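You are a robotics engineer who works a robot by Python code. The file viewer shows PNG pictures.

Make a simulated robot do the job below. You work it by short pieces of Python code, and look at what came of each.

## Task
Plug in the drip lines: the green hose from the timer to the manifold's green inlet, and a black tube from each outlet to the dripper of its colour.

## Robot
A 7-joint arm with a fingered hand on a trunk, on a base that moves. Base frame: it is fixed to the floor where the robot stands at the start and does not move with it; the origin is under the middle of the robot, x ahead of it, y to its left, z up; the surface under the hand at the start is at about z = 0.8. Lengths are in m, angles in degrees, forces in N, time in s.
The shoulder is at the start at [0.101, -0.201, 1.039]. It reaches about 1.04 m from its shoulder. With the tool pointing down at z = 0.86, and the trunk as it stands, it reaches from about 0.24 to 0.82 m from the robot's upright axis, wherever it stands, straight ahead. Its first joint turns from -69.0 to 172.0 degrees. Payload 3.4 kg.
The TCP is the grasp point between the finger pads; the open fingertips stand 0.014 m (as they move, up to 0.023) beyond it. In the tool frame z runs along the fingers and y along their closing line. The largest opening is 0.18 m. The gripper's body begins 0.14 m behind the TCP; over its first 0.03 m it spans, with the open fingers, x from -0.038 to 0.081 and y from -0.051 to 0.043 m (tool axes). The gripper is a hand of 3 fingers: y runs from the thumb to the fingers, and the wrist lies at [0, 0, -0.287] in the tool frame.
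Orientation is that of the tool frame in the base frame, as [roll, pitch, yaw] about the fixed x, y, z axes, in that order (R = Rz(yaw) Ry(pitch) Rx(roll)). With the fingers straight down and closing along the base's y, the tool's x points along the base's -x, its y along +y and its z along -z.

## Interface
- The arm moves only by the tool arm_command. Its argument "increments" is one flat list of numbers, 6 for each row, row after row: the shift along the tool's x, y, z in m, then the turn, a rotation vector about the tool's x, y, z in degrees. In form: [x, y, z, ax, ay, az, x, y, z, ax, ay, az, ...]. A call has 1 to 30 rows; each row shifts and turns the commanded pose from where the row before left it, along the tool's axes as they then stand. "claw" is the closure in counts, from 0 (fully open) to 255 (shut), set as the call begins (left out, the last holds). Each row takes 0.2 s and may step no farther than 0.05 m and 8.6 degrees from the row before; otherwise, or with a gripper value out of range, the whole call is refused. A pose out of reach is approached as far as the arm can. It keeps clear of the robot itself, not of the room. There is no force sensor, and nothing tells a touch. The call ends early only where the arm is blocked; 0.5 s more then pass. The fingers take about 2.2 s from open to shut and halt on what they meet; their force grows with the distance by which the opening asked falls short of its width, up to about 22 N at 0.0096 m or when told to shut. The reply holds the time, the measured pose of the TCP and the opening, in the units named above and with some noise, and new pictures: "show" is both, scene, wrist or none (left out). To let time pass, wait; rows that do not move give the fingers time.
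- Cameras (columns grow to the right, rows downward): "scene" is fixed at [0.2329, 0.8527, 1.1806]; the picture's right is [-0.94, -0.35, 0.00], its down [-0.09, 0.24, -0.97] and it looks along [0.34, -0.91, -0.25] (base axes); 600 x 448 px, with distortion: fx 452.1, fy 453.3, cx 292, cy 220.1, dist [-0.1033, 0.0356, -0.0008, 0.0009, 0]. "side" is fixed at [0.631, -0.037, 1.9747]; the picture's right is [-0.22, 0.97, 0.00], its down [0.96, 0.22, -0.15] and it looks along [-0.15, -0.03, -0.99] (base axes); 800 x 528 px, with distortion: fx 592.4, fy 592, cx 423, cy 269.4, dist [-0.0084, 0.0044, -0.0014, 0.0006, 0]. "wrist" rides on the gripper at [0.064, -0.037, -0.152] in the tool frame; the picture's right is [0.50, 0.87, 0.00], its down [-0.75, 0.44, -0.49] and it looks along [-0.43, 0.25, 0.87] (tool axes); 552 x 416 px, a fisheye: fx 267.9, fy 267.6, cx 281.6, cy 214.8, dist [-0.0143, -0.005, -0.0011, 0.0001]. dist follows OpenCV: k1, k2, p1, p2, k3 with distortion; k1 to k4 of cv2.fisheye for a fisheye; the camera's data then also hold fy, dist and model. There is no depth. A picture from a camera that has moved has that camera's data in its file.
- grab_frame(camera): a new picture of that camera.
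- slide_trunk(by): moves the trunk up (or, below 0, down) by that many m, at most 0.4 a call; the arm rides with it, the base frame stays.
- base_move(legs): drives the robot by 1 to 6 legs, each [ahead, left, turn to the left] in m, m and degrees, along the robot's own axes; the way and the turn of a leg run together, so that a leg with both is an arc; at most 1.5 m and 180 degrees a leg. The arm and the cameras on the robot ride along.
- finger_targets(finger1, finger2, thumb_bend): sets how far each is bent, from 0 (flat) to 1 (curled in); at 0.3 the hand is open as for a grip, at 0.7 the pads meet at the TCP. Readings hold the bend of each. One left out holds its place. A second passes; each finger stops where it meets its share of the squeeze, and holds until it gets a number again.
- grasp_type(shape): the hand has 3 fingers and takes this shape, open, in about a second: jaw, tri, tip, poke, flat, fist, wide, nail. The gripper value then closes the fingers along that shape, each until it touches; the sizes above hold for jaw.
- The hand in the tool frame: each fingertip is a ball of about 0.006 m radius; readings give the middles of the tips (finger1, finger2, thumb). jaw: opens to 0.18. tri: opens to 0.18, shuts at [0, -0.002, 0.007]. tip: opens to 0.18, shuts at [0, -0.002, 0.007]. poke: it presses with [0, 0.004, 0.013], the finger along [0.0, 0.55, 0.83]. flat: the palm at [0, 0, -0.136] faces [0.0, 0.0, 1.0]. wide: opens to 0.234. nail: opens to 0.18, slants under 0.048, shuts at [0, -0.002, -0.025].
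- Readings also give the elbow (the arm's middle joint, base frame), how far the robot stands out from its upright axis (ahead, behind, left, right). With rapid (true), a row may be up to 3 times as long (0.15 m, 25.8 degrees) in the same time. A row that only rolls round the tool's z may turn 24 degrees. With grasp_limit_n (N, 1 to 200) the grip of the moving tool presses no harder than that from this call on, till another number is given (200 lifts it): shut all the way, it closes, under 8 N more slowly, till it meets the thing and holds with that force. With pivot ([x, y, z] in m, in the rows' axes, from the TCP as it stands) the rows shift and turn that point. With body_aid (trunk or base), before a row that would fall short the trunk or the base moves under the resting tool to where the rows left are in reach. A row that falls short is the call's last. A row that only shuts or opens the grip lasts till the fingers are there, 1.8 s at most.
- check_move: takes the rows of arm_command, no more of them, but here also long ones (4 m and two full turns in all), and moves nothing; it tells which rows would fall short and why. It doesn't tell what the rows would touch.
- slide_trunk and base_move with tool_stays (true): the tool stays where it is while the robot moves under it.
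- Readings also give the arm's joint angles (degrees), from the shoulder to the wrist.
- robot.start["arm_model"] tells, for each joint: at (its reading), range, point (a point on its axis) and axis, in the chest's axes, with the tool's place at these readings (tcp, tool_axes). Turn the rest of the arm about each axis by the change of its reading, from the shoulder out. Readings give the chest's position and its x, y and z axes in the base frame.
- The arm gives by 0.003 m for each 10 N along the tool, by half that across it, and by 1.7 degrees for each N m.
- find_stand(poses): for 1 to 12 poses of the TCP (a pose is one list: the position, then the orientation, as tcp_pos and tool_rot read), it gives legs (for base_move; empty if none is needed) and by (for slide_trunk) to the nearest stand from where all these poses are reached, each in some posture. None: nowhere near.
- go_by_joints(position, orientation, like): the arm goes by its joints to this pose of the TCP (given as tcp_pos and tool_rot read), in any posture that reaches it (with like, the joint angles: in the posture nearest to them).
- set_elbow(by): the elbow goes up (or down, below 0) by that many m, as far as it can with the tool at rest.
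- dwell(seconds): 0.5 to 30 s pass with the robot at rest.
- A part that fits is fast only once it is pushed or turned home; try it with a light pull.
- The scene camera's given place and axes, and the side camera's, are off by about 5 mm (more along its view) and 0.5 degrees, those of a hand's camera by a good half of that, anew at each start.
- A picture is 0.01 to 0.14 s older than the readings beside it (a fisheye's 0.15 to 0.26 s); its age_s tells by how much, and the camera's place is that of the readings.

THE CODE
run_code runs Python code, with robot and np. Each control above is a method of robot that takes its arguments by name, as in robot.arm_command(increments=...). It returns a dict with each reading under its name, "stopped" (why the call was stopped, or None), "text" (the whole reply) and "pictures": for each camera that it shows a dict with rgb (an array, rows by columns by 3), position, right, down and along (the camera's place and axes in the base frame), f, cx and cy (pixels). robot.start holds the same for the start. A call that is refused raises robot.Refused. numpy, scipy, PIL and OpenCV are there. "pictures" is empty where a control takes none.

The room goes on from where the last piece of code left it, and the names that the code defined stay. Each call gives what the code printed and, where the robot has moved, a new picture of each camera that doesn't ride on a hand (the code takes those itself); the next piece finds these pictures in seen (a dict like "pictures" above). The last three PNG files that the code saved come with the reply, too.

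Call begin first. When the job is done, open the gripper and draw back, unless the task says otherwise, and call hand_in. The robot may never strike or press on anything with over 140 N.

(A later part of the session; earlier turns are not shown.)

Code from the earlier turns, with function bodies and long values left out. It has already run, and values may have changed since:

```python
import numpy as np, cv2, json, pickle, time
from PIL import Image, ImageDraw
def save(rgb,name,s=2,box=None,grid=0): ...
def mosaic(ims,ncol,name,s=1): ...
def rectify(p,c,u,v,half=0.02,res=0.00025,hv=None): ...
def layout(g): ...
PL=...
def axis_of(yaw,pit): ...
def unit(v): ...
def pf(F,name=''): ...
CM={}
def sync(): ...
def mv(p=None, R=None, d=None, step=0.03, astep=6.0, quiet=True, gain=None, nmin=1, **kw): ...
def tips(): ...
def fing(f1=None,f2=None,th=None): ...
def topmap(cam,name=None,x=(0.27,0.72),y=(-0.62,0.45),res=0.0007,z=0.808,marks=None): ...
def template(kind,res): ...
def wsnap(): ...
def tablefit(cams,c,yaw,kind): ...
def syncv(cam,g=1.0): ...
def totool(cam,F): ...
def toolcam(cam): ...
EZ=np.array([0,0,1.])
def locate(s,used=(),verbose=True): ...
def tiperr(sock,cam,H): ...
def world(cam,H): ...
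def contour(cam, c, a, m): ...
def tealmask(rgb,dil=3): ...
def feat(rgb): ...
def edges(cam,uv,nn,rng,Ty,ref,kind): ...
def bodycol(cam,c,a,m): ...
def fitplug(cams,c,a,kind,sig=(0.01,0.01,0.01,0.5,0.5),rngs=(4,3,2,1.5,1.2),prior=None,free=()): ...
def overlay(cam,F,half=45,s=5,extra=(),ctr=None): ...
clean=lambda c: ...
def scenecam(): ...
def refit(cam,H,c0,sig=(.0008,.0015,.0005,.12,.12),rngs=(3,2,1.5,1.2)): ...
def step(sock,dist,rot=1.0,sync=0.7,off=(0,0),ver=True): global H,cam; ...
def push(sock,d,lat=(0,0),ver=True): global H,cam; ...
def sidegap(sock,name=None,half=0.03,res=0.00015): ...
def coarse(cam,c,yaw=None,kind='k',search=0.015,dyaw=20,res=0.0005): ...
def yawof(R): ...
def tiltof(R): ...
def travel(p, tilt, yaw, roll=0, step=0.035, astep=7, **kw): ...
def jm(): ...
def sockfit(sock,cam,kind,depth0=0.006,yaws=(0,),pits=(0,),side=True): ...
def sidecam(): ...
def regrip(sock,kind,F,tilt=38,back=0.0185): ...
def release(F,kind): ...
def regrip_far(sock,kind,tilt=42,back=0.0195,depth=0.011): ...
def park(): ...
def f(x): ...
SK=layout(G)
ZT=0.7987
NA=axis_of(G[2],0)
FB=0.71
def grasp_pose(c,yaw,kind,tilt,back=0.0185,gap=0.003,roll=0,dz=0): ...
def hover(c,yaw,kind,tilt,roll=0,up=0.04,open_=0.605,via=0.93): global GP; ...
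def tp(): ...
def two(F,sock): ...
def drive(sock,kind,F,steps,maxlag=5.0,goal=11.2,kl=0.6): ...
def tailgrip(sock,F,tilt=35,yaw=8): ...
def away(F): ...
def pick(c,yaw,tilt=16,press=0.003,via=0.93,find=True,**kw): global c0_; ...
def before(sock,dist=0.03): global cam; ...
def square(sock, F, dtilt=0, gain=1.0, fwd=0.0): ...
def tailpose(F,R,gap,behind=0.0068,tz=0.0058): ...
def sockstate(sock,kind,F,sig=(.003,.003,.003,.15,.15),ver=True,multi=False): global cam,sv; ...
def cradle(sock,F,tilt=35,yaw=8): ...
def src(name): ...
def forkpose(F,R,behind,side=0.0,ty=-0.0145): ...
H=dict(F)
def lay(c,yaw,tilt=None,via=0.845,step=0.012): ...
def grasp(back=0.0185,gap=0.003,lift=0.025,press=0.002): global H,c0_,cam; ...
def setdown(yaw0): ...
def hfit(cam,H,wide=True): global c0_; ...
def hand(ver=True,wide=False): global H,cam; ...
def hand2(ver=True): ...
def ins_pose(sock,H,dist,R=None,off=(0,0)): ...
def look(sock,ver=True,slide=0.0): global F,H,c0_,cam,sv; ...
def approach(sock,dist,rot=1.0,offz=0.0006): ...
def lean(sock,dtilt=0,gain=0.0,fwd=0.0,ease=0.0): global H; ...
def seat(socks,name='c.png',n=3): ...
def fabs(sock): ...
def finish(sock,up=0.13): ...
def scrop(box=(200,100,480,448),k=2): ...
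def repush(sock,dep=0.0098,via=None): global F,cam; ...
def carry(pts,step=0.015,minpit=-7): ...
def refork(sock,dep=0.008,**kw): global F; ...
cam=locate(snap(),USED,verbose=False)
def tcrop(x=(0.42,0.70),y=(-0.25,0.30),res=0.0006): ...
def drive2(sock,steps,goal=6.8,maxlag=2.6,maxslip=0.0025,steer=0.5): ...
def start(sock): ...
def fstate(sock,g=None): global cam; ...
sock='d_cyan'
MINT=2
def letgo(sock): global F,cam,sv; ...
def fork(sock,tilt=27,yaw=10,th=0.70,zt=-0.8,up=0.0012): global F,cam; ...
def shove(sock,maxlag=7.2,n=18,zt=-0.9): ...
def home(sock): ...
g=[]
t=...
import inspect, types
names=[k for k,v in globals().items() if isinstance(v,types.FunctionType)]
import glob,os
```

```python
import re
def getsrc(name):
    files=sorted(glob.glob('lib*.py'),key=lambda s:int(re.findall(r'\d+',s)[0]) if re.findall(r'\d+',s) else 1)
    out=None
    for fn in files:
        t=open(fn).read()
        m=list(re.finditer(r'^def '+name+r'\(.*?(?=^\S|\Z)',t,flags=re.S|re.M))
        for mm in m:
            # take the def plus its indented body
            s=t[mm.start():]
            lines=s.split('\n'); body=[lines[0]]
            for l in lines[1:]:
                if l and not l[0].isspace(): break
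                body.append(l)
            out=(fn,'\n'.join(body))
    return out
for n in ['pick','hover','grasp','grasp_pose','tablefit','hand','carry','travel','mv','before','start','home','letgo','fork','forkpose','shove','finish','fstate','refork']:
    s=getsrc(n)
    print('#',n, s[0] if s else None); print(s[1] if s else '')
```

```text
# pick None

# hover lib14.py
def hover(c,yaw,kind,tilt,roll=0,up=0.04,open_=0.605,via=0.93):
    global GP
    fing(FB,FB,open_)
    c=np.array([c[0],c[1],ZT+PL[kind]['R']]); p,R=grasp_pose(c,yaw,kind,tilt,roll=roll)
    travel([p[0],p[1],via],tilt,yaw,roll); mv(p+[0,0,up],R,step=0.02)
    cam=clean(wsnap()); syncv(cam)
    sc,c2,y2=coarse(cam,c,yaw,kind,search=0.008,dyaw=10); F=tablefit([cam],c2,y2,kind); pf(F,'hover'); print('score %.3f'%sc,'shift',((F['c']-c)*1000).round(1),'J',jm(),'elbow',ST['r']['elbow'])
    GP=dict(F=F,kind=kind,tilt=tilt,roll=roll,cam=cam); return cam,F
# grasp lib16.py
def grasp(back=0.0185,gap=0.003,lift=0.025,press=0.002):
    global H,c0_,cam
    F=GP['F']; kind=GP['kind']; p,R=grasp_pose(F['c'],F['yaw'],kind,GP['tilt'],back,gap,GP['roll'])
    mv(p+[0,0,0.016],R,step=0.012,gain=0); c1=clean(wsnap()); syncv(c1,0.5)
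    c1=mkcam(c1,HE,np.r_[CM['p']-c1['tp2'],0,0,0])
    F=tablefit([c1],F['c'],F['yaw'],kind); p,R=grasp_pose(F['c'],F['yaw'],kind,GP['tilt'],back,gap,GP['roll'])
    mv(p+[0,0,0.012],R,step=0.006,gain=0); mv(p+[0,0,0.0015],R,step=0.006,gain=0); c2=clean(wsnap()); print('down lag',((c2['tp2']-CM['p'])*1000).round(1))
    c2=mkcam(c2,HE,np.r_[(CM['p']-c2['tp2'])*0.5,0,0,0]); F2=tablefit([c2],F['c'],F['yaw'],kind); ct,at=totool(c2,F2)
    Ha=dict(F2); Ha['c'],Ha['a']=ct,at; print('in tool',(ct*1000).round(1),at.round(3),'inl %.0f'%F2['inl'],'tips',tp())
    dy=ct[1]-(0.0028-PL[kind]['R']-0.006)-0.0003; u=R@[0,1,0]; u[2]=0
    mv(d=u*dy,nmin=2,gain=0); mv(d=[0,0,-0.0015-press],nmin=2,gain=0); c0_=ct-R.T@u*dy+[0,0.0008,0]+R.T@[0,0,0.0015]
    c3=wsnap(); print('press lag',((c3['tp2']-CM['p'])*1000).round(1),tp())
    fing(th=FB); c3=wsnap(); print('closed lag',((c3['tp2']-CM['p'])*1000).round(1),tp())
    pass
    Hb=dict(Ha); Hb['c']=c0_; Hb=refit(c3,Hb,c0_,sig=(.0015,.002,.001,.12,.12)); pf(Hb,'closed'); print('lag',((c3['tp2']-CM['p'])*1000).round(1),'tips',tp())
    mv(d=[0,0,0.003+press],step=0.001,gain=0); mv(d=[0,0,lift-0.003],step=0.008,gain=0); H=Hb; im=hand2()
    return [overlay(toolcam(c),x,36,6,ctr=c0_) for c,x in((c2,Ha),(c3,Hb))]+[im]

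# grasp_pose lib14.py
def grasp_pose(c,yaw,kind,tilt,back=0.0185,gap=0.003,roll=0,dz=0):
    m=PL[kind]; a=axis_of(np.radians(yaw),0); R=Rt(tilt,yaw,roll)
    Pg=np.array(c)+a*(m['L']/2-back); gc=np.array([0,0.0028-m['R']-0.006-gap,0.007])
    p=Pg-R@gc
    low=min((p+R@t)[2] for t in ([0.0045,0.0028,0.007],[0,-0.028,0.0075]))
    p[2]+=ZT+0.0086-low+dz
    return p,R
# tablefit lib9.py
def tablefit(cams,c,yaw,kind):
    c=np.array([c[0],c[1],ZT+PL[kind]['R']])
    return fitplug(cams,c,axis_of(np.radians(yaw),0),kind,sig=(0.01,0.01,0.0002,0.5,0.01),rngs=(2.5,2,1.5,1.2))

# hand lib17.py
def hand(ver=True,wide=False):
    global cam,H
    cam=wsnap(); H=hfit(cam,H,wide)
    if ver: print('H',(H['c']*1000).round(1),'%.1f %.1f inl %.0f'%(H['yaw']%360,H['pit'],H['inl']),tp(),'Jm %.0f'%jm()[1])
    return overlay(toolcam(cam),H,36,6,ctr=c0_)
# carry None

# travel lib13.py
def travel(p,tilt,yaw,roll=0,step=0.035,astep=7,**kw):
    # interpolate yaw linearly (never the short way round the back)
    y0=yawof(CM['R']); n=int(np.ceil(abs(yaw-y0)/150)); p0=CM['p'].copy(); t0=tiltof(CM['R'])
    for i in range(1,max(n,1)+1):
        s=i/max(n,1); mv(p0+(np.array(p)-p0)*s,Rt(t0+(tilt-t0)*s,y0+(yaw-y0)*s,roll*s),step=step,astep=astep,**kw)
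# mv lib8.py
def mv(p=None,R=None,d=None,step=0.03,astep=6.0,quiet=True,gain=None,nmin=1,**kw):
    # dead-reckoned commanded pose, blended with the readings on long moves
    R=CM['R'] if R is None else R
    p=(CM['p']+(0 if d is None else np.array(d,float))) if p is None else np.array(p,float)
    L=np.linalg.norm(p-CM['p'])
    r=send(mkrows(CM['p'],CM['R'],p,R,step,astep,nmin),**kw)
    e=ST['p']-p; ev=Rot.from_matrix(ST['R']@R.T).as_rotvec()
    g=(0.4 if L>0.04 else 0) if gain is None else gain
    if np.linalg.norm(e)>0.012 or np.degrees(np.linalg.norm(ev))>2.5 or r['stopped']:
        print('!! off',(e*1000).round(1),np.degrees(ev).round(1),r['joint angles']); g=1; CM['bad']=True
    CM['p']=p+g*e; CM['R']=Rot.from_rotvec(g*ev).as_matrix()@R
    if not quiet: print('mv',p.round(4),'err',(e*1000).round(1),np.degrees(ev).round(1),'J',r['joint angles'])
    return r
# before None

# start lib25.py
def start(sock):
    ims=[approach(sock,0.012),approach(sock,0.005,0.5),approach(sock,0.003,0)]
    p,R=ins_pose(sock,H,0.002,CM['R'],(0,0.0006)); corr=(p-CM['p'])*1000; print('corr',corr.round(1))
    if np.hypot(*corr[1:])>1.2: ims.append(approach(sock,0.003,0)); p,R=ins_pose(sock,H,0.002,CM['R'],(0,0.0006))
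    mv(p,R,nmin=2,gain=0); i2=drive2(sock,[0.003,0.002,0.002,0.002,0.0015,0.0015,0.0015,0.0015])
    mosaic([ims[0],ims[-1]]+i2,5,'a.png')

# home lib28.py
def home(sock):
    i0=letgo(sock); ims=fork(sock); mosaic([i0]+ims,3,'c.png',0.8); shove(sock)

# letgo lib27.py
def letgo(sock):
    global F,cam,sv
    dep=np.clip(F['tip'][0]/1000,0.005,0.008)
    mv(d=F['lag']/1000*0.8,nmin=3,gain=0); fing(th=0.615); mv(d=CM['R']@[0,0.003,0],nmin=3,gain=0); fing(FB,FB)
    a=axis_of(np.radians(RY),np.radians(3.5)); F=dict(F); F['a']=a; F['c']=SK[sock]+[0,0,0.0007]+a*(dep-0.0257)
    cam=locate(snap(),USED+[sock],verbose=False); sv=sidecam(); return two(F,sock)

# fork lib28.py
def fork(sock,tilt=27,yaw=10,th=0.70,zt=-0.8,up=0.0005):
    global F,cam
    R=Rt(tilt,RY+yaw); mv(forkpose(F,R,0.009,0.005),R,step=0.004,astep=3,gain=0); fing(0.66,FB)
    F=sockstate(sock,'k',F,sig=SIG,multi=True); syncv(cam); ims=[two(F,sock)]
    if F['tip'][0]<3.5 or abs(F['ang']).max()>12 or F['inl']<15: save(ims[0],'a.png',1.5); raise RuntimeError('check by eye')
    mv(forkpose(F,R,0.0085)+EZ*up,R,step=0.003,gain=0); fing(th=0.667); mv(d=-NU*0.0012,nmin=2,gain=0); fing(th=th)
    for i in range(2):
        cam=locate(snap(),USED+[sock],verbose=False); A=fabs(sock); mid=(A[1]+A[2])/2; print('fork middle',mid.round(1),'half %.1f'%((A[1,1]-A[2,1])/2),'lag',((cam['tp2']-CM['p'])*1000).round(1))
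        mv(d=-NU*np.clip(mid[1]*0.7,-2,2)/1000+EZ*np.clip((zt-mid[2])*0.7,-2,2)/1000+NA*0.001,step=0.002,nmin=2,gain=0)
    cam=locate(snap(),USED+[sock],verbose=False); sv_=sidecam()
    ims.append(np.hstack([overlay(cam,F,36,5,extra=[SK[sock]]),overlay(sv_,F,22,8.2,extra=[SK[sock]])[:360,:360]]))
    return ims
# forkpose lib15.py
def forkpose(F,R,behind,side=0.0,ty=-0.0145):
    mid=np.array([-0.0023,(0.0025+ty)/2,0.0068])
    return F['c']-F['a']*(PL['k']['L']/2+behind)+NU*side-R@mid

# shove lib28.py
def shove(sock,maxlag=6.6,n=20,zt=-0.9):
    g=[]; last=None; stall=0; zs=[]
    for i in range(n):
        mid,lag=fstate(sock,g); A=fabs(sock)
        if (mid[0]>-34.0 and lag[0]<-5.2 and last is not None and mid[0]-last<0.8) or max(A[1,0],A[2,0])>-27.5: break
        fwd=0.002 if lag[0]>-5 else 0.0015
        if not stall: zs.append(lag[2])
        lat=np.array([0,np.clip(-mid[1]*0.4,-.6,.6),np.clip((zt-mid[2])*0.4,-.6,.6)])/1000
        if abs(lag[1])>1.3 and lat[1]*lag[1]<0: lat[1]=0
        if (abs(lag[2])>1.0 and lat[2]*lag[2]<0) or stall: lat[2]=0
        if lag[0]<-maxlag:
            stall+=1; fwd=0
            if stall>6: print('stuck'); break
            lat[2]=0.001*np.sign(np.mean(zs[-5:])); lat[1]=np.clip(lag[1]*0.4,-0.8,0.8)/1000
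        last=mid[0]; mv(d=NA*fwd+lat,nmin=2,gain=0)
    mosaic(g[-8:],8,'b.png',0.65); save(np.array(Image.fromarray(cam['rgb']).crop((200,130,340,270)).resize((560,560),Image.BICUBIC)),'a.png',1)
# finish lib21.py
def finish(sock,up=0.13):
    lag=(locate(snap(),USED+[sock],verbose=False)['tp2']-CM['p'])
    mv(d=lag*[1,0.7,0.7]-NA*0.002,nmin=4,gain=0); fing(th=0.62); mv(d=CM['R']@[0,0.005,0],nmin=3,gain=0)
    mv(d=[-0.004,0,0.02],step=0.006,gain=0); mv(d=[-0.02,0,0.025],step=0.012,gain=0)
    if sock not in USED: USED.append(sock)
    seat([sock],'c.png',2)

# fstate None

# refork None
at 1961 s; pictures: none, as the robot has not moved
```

```python
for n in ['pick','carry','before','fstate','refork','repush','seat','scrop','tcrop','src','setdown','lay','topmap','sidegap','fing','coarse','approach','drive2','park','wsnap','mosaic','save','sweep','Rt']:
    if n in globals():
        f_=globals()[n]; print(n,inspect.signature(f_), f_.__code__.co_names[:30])
for n in ['approach','drive2','setdown','lay','fing','Rt','ins_pose','seat','hand2','hfit','coarse']:
    s=getsrc(n)
    print('#',n, s[0] if s else None); print(s[1] if s else '')
print(FB,MINT,PL, SK)
```

```text
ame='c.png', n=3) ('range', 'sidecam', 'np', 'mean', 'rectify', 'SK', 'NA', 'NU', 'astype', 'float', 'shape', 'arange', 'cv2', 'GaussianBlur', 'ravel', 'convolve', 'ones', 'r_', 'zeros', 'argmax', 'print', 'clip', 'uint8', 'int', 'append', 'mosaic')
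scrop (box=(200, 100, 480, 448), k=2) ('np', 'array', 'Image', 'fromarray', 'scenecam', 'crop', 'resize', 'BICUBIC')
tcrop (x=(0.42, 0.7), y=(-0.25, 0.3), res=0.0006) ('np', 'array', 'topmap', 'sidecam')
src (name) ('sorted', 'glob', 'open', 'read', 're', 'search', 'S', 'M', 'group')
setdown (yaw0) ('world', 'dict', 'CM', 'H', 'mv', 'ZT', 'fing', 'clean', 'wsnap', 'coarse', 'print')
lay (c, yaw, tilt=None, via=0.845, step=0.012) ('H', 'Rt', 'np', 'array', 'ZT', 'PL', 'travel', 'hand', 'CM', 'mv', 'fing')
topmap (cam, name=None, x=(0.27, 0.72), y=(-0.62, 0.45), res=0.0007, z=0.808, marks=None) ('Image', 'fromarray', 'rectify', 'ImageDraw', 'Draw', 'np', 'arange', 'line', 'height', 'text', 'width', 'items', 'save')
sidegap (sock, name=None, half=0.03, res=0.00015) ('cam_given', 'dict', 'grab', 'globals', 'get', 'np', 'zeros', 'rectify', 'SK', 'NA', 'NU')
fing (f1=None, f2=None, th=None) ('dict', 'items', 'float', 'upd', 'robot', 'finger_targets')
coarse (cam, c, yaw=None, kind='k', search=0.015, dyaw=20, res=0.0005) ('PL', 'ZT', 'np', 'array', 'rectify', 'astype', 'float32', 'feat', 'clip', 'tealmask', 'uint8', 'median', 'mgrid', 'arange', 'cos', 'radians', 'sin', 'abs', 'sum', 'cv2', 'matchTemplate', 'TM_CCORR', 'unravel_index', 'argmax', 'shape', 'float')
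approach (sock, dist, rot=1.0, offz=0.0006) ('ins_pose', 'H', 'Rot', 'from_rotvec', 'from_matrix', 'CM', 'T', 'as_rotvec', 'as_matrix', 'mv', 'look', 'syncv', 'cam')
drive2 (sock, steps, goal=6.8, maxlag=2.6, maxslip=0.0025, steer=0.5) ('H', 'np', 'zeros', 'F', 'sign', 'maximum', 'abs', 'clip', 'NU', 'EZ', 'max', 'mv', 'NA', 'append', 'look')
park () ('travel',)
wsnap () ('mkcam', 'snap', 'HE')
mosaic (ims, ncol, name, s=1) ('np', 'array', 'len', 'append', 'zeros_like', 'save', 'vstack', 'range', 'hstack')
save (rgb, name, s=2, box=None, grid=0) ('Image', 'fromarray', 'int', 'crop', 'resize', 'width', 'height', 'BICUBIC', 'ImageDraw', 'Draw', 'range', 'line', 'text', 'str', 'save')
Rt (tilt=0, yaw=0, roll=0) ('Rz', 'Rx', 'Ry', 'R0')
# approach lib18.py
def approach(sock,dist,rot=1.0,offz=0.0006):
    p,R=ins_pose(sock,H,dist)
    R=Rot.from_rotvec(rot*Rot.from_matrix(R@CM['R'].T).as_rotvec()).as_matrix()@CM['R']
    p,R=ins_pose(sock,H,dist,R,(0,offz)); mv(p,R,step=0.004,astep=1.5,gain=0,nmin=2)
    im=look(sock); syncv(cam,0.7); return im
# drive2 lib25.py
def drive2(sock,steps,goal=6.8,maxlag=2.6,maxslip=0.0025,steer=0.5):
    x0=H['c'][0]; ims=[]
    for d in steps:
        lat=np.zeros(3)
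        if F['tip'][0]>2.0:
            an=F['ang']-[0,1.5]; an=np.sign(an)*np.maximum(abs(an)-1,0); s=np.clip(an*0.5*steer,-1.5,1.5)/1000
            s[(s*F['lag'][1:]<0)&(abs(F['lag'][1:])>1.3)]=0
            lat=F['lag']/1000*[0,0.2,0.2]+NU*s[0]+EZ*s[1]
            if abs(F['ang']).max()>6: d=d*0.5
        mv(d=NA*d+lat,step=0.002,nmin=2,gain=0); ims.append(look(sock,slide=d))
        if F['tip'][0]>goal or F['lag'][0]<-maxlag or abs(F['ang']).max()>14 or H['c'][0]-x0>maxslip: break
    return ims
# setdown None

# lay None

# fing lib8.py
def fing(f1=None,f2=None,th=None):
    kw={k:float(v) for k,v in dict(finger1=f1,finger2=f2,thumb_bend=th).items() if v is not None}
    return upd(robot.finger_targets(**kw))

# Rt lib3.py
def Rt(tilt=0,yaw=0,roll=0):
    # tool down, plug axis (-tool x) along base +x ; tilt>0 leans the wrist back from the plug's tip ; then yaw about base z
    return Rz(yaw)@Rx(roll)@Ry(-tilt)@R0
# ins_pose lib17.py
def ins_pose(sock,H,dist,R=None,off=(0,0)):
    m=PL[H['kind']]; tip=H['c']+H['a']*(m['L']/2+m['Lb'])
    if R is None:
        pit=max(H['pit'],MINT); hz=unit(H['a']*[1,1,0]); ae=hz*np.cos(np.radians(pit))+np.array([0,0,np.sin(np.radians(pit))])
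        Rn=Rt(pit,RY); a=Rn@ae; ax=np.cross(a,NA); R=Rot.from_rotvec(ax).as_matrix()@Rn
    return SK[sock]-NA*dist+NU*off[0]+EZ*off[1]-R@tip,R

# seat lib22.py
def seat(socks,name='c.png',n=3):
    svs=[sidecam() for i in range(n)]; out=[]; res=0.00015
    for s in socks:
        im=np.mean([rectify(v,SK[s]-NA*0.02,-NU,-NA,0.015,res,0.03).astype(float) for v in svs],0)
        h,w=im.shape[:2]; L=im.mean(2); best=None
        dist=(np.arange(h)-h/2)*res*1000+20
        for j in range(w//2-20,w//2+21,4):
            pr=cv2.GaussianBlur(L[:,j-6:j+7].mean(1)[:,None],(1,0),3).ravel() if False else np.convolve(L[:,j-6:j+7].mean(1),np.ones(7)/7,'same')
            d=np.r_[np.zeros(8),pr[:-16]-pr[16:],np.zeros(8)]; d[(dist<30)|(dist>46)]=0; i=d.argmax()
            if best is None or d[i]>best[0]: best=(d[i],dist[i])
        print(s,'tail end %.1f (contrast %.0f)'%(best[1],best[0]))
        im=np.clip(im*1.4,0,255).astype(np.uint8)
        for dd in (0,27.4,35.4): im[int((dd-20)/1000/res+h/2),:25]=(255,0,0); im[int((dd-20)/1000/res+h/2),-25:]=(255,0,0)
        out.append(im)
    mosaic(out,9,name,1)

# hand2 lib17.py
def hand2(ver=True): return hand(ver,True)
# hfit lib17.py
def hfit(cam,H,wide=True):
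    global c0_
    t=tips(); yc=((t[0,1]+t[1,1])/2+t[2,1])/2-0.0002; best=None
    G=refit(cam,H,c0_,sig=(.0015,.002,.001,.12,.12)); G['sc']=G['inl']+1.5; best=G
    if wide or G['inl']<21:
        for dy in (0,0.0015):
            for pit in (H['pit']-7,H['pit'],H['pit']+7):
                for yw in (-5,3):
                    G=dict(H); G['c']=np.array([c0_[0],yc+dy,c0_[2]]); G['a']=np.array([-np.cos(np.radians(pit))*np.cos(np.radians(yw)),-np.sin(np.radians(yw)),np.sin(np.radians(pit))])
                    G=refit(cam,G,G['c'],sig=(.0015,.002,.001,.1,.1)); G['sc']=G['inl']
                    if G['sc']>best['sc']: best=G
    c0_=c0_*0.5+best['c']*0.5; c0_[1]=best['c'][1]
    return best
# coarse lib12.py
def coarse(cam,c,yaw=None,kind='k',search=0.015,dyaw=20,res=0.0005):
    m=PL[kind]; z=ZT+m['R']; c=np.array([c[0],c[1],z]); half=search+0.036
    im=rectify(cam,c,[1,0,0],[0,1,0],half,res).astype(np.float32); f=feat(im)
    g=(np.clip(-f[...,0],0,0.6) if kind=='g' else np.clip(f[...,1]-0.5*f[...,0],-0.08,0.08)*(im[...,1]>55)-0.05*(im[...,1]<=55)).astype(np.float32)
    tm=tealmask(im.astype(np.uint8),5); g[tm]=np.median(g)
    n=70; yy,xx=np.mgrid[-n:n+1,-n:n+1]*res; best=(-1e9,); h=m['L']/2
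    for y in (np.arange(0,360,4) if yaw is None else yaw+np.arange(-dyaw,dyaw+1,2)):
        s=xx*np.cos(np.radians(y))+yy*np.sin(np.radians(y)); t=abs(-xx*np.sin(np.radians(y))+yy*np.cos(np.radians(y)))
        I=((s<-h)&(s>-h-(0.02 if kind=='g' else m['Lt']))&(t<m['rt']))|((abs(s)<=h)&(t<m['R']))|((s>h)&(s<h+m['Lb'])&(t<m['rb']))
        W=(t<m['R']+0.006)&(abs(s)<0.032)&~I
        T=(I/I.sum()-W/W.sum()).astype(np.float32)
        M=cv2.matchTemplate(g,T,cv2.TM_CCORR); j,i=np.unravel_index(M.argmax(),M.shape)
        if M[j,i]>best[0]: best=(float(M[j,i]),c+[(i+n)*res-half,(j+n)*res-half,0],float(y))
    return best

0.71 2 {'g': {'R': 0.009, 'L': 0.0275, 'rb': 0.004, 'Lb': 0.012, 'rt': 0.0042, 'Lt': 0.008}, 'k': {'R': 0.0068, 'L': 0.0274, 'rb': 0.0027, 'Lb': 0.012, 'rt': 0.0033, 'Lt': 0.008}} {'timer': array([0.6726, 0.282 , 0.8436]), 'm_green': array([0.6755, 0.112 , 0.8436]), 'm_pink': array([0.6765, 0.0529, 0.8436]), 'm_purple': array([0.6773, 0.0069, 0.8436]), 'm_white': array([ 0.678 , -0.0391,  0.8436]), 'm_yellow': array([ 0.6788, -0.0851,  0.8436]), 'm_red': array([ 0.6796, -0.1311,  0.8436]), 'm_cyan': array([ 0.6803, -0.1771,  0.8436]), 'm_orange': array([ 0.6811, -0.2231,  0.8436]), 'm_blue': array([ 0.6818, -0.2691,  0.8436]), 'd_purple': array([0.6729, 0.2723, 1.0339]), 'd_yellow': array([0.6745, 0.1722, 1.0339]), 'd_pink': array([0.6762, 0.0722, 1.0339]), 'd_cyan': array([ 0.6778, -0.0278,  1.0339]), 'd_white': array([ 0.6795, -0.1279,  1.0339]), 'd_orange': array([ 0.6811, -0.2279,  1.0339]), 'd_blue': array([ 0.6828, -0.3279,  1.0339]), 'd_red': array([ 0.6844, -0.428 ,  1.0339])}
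at 1961 s; pictures: none, as the robot has not moved
```

```python
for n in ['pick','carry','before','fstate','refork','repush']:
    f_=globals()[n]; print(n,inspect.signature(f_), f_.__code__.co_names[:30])
travel([0.42,-0.36,1.13],5,0)
pick([0.563,-0.357],0,tilt=7,roll=-8,press=0.003,via=0.93,find=False)
```

```text
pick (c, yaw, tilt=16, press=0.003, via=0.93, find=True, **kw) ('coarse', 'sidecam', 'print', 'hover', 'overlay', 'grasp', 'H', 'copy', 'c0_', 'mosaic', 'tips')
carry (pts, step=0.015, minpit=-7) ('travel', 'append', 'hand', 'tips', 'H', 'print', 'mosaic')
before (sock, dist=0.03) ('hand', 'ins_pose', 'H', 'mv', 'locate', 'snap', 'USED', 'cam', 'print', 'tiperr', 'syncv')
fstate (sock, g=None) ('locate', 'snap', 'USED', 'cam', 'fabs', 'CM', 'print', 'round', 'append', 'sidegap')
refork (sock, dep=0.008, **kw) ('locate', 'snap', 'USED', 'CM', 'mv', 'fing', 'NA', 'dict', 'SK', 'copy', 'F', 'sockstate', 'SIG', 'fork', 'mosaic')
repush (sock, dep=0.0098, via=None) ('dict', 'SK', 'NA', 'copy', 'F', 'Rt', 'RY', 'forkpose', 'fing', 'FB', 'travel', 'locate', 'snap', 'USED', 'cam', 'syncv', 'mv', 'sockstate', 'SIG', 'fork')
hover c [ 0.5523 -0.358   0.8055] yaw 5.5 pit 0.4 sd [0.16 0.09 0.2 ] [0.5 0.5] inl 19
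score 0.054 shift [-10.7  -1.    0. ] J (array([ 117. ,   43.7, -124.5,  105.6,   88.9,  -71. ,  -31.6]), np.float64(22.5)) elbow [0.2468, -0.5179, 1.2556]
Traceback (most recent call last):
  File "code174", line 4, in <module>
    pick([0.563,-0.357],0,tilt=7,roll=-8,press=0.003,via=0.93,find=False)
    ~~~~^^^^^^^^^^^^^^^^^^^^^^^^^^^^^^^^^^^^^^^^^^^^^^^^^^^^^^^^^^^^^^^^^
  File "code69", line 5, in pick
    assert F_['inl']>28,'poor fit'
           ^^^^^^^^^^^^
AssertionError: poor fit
at 1972 s; pictures: scene, side
```

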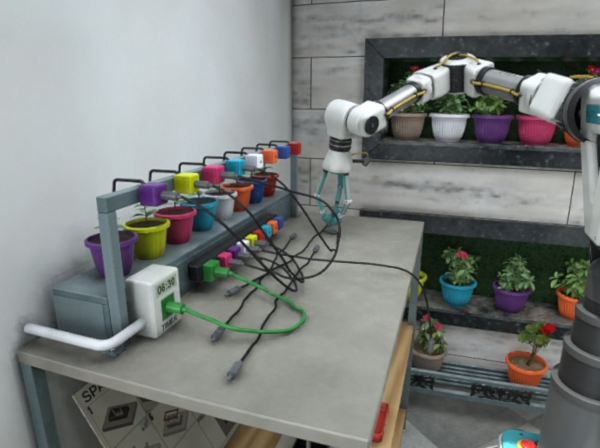

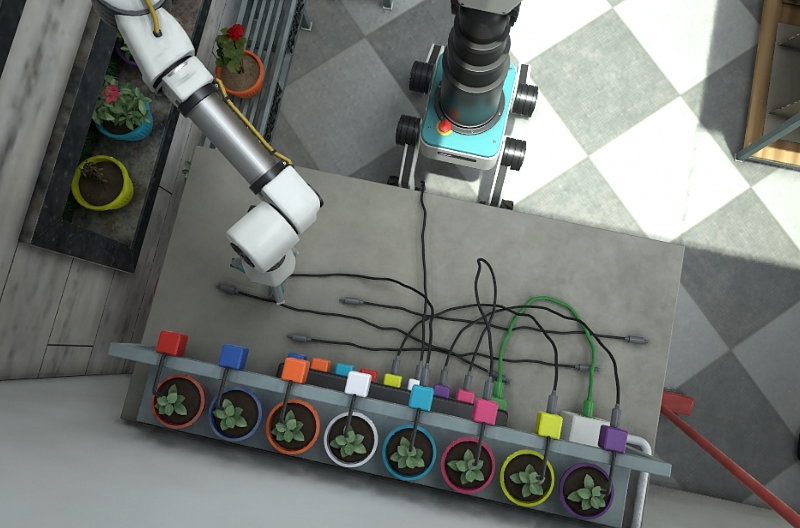

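```python
cam=clean(wsnap())
F_=GP['F']
im=rectify(cam,np.array([0.56,-0.357,ZT+0.0068]),[0,-1,0],[-1,0,0],0.06,0.0003)
mosaic([overlay(cam,F_,36,6)],1,'a.png'); save(cam['rgb'],'b.png',1.6); save(im.astype(np.uint8),'c.png',1.5)
print(CM['p'],tips())
```

```text
[ 0.558  -0.3445  0.8552] [[ 0.0063  0.0028  0.0075]
 [-0.0037  0.0011  0.0061]
 [-0.0001 -0.0288  0.0082]]
at 1973 s; pictures: scene, side, a.png, b.png, c.png
```

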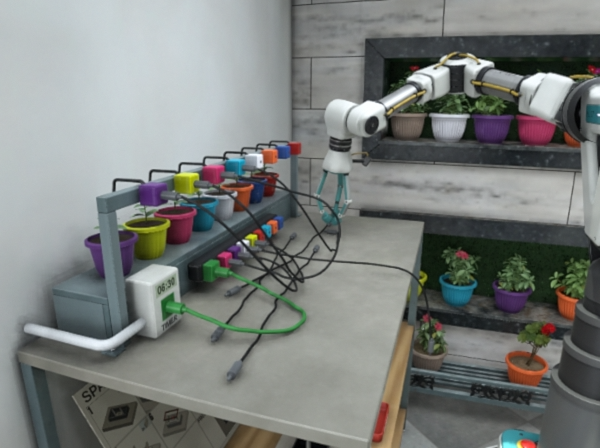

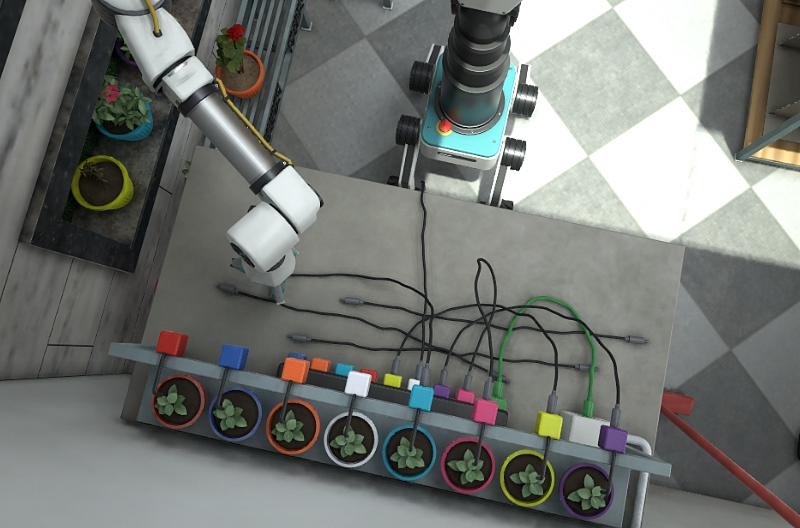

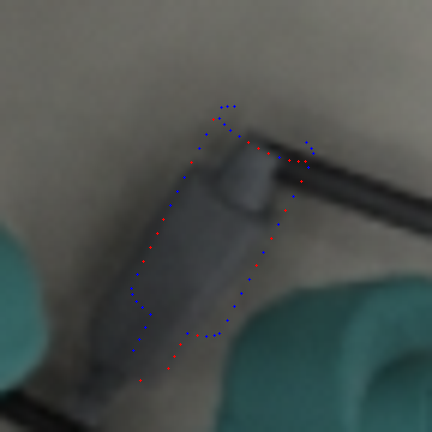

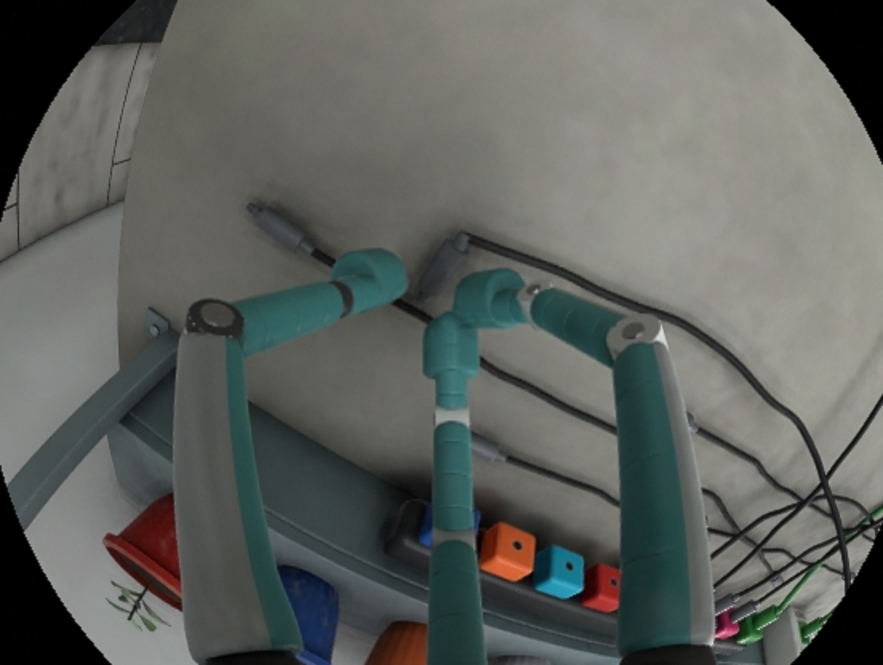

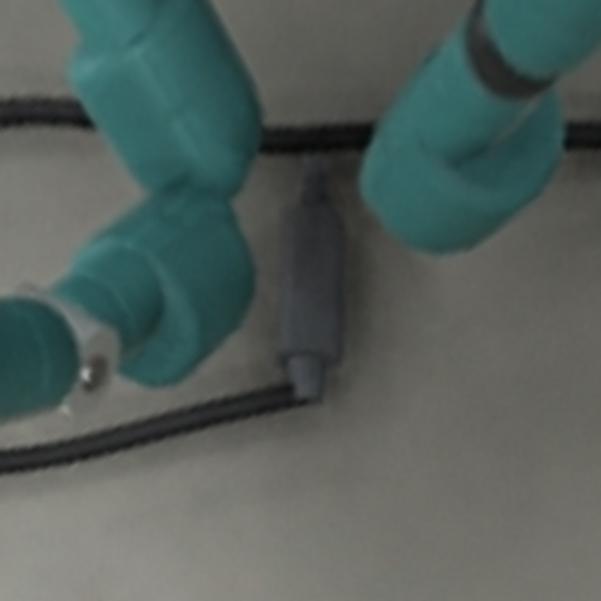

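```python
F_=tablefit([cam],[0.5636,-0.3594],-2,'k'); pf(F_,'refit')
GP['F']=F_; GP['cam']=cam
mosaic([overlay(cam,F_,36,6)],1,'a.png')
```

```text
refit c [ 0.5612 -0.3592  0.8055] yaw -2.1 pit -0.0 sd [0.14 0.07 0.2 ] [0.3 0.5] inl 36
at 1973 s; pictures: a.png
```

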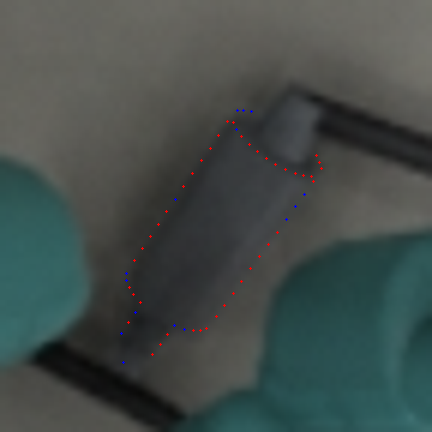

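```python
ims=grasp(press=0.003)
mosaic(ims,3,'a.png'); print(tips())
```

```text
down lag [-0.7  0.1 -0.2]
in tool [ -5.9 -11.7  13.2] [-0.995  0.01   0.1  ] inl 31 tips [6.3, 2.8, 7.5, -3.7, 1.1, 6.1, -0.1, -28.8, 8.2]
press lag [-0.8  0.4  0.8] [4.9, 2.1, 5.9, -5.8, 1.2, 6.9, -0.1, -28.8, 8.2]
closed lag [-0.9  0.4  1.9] [4.9, 3.5, 6.3, -4.2, 3.0, 6.6, 0.1, -19.2, 10.2]
closed c [-0.0047 -0.0079  0.0119] yaw 179.0 pit 3.4 sd [0.43 0.19 0.89] [0.5 0.8] inl 11
lag [-0.9  0.4  1.9] tips [4.9, 3.5, 6.3, -4.2, 3.0, 6.6, 0.1, -19.2, 10.2]
H [-7.  -8.4 10.3] 172.8 -14.1 inl 18 [5.7, 3.3, 7.1, -2.7, 2.5, 5.2, 0.1, -19.2, 10.2] Jm 24
[[ 0.0057  0.0033  0.0071]
 [-0.0027  0.0025  0.0052]
 [ 0.0001 -0.0192  0.0102]]
at 1986 s; pictures: scene, side, a.png
```

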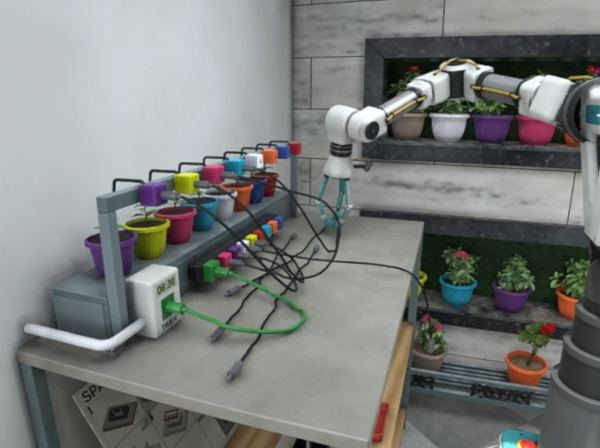

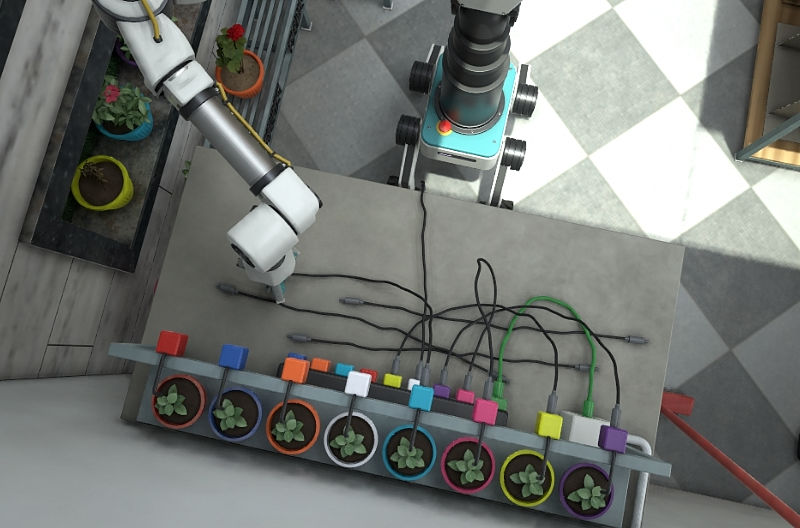

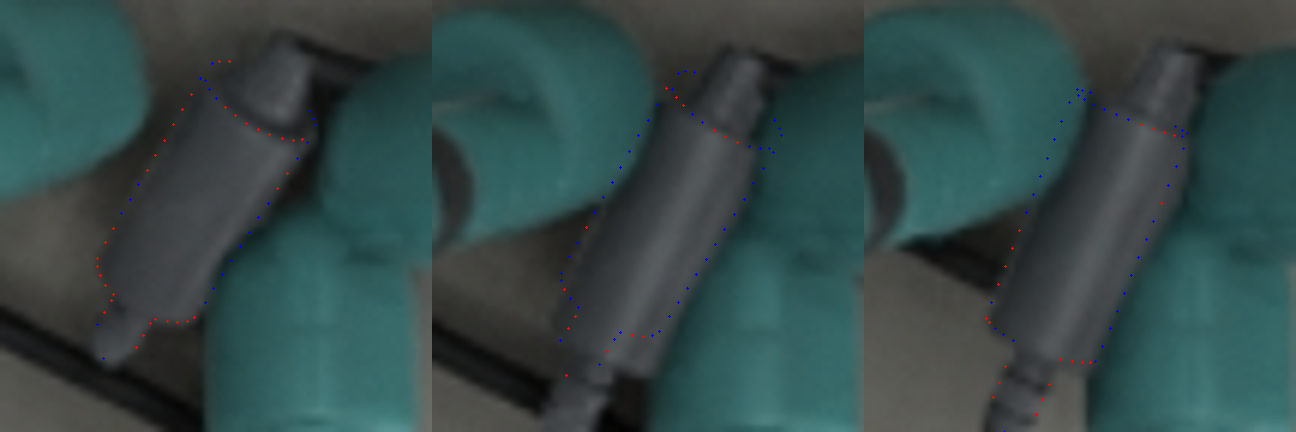

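```python
import dis
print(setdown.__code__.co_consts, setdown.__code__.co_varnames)
print(CM['p'], yawof(CM['R']), tiltof(CM['R']))
travel([0.545,-0.372,0.835],2,-62,step=0.008,astep=6)
im=hand(wide=True); mosaic([im],1,'a.png')
W=world(dict(tp=CM['p'],tR=CM['R']),H) if False else None
print(CM['p']+CM['R']@H['c'], CM['R']@H['a'])
```

```text
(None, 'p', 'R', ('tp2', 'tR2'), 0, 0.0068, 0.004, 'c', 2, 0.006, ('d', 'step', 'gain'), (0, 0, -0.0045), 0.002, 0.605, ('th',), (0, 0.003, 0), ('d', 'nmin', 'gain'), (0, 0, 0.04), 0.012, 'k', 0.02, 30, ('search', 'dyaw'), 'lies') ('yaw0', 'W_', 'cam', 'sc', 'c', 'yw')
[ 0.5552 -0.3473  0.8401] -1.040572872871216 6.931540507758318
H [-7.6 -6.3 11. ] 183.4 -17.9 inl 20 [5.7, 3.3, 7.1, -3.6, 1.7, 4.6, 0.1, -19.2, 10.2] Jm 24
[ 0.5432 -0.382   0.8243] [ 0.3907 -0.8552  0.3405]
at 1990 s; pictures: scene, side, a.png
```

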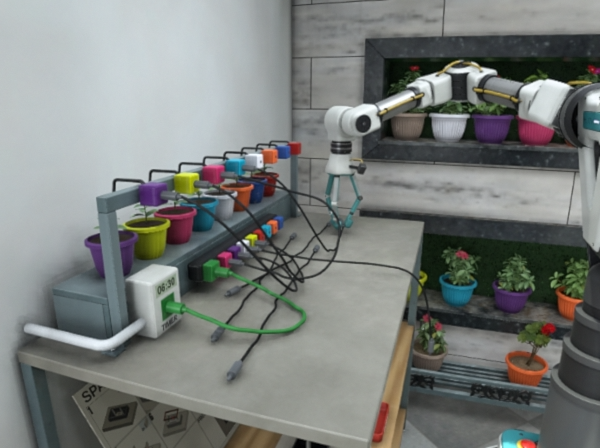

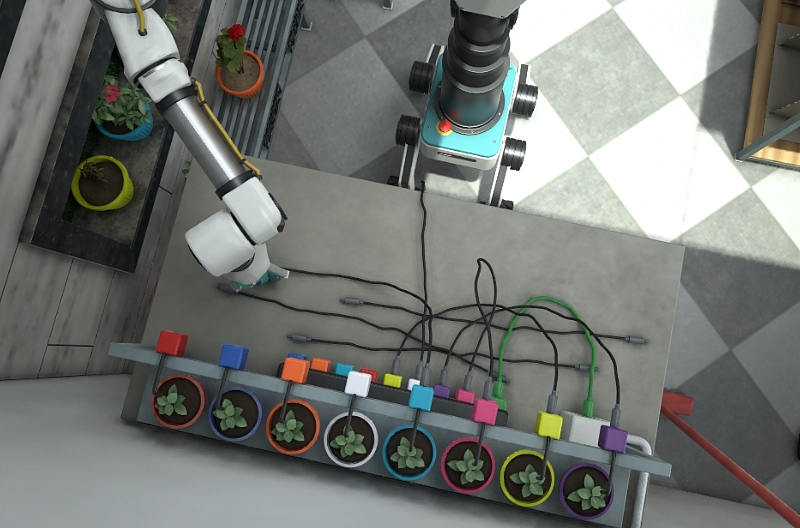

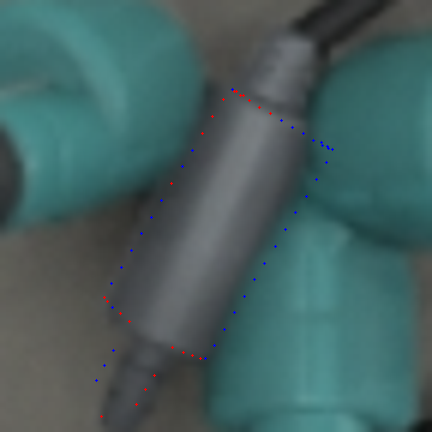

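```python
res_=setdown(-65); print(res_)
cam=clean(wsnap()); save(cam['rgb'],'b.png',1.4)
```

```text
lies 0.09436868876218796 [ 0.5377 -0.383   0.8055] -65.0
(array([ 0.5377, -0.383 ]), -65.0)
at 1997 s; pictures: scene, side, b.png
```

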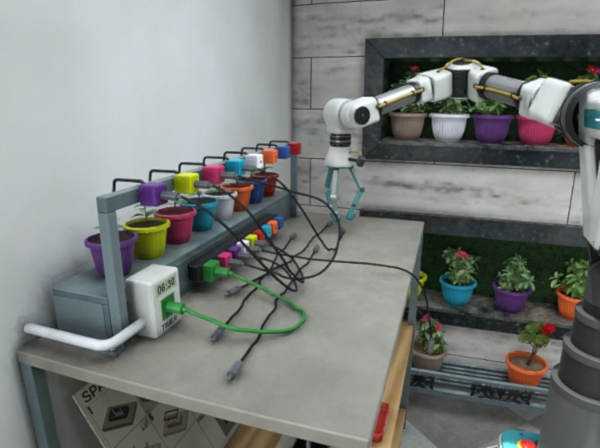

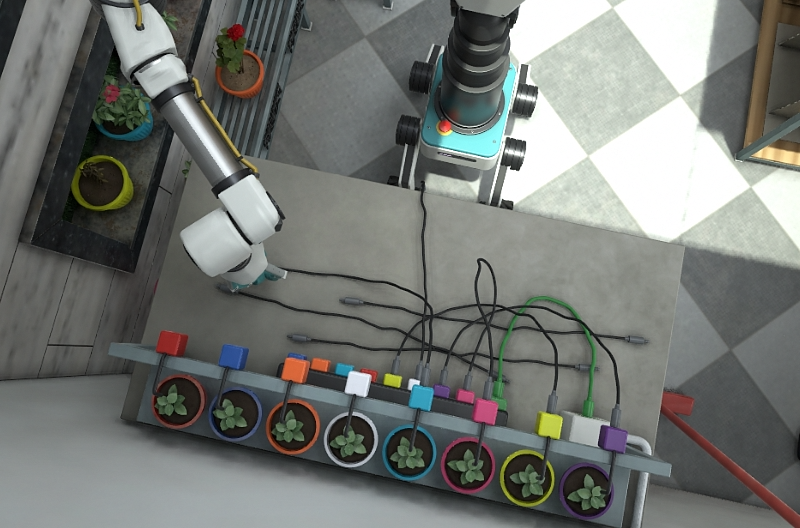

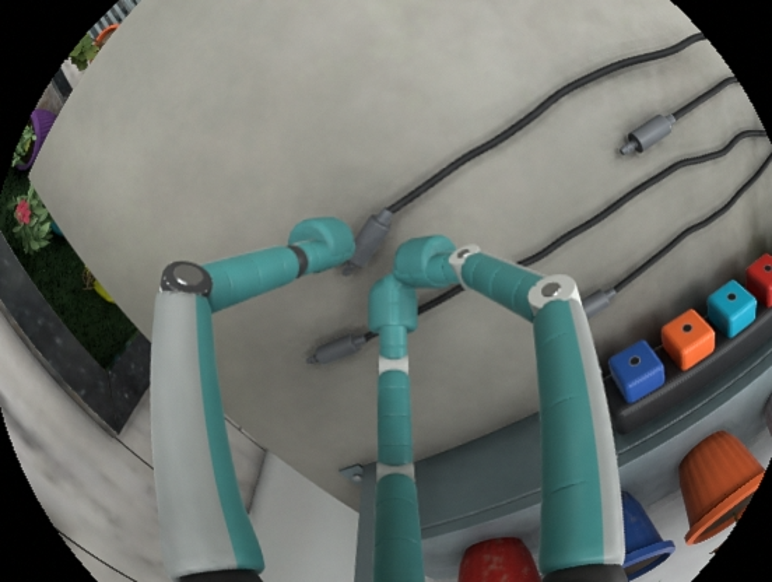

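```python
pick([0.5377,-0.383],-65,tilt=7,roll=-8,press=0.003,via=0.87,find=False)
```

```text
hover c [ 0.536  -0.3831  0.8055] yaw -65.6 pit 0.5 sd [0.09 0.13 0.2 ] [0.3 0.5] inl 37
score 0.094 shift [-1.7 -0.1  0. ] J (array([ 117.8,   40.2, -124.1,   94.9,  101.9,  -79.7,   22.5]), np.float64(22.900000000000006)) elbow [0.2614, -0.4995, 1.2552]
down lag [ 0.7 -0.8 -0.3]
in tool [ -4.4 -10.7  12.8] [-0.993 -0.015  0.117] inl 22 tips [4.7, 1.7, 7.0, -5.5, 1.0, 6.4, 0.4, -29.2, 7.4]
press lag [ 0.  -1.   0.5] [4.7, 2.3, 5.5, -5.7, 2.1, 6.0, 0.4, -29.2, 7.4]
closed lag [-0.2 -1.1  2.4] [4.3, 2.0, 5.8, -3.6, 1.4, 5.7, -0.7, -19.6, 9.5]
closed c [-0.0046 -0.0084  0.0112] yaw -185.3 pit 3.8 sd [0.43 0.21 0.88] [0.6 0.8] inl 16
lag [-0.2 -1.1  2.4] tips [4.3, 2.0, 5.8, -3.6, 1.4, 5.7, -0.7, -19.6, 9.5]
H [-4.5 -8.1 11.1] 174.2 0.8 inl 22 [6.0, 1.8, 6.7, -2.8, 2.1, 5.9, 0.4, -19.9, 10.5] Jm 22
span 21.9
at 2017 s; pictures: scene, side, a.png
```

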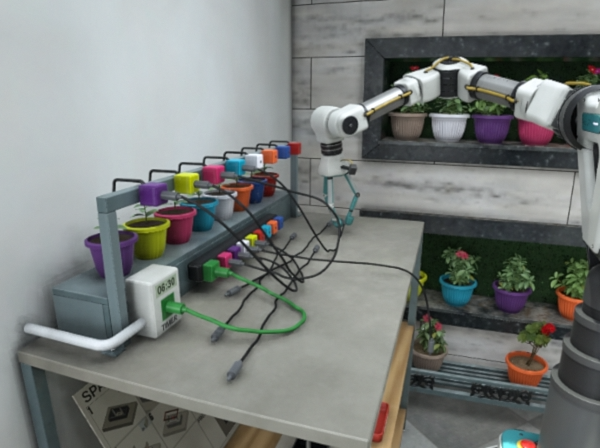

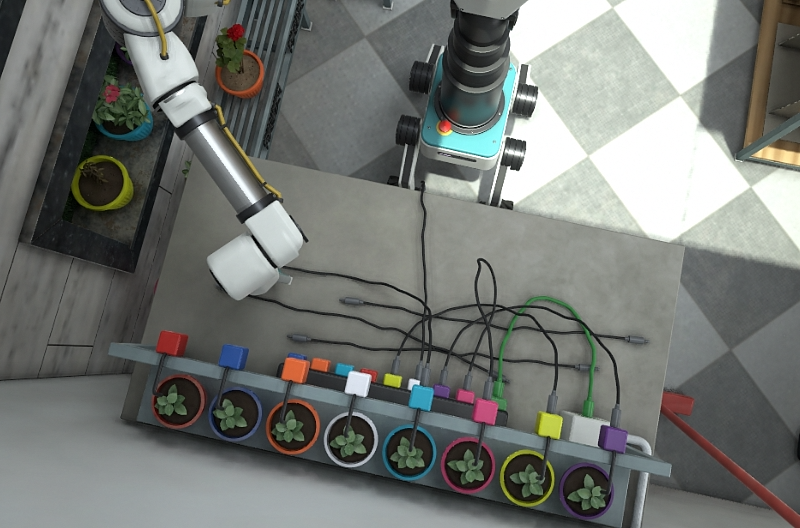

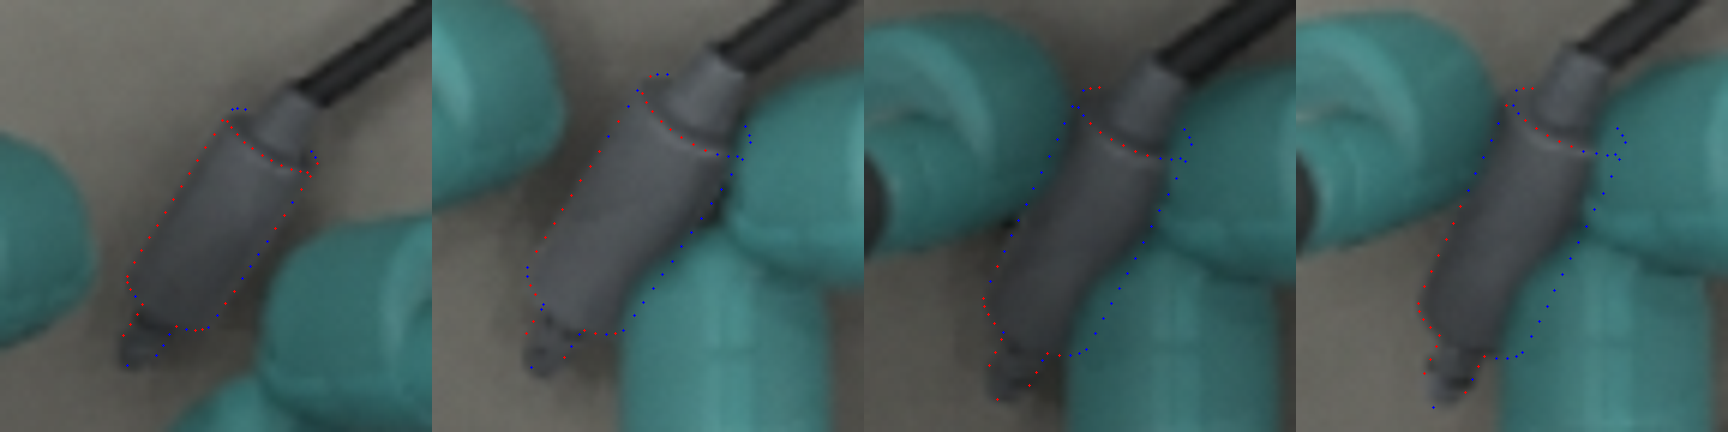

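```python
carry([([0.535,-0.365,0.87],7,-50),([0.54,-0.30,0.89],7,-25),([0.56,-0.225,0.895],7,-8),([0.59,-0.172,0.885],7,0)],step=0.012)
```

```text
H [-4.4 -8.4 11. ] 172.5 0.7 inl 21 [6.0, 1.8, 6.7, -2.8, 2.1, 5.9, 0.4, -19.9, 10.5] Jm 24
H [-4.4 -8.5 11.1] 172.5 1.4 inl 22 [6.0, 1.8, 6.7, -2.8, 2.1, 5.9, 0.4, -19.9, 10.5] Jm 26
H [-4.3 -8.4 11.2] 173.1 2.8 inl 22 [6.0, 1.8, 6.7, -2.8, 2.1, 5.9, 0.4, -19.9, 10.5] Jm 30
H [-4.4 -8.5 11.1] 172.7 1.5 inl 23 [6.0, 1.8, 6.7, -2.8, 2.1, 5.9, 0.4, -19.9, 10.5] Jm 33
at 2029 s; pictures: scene, side, a.png
```

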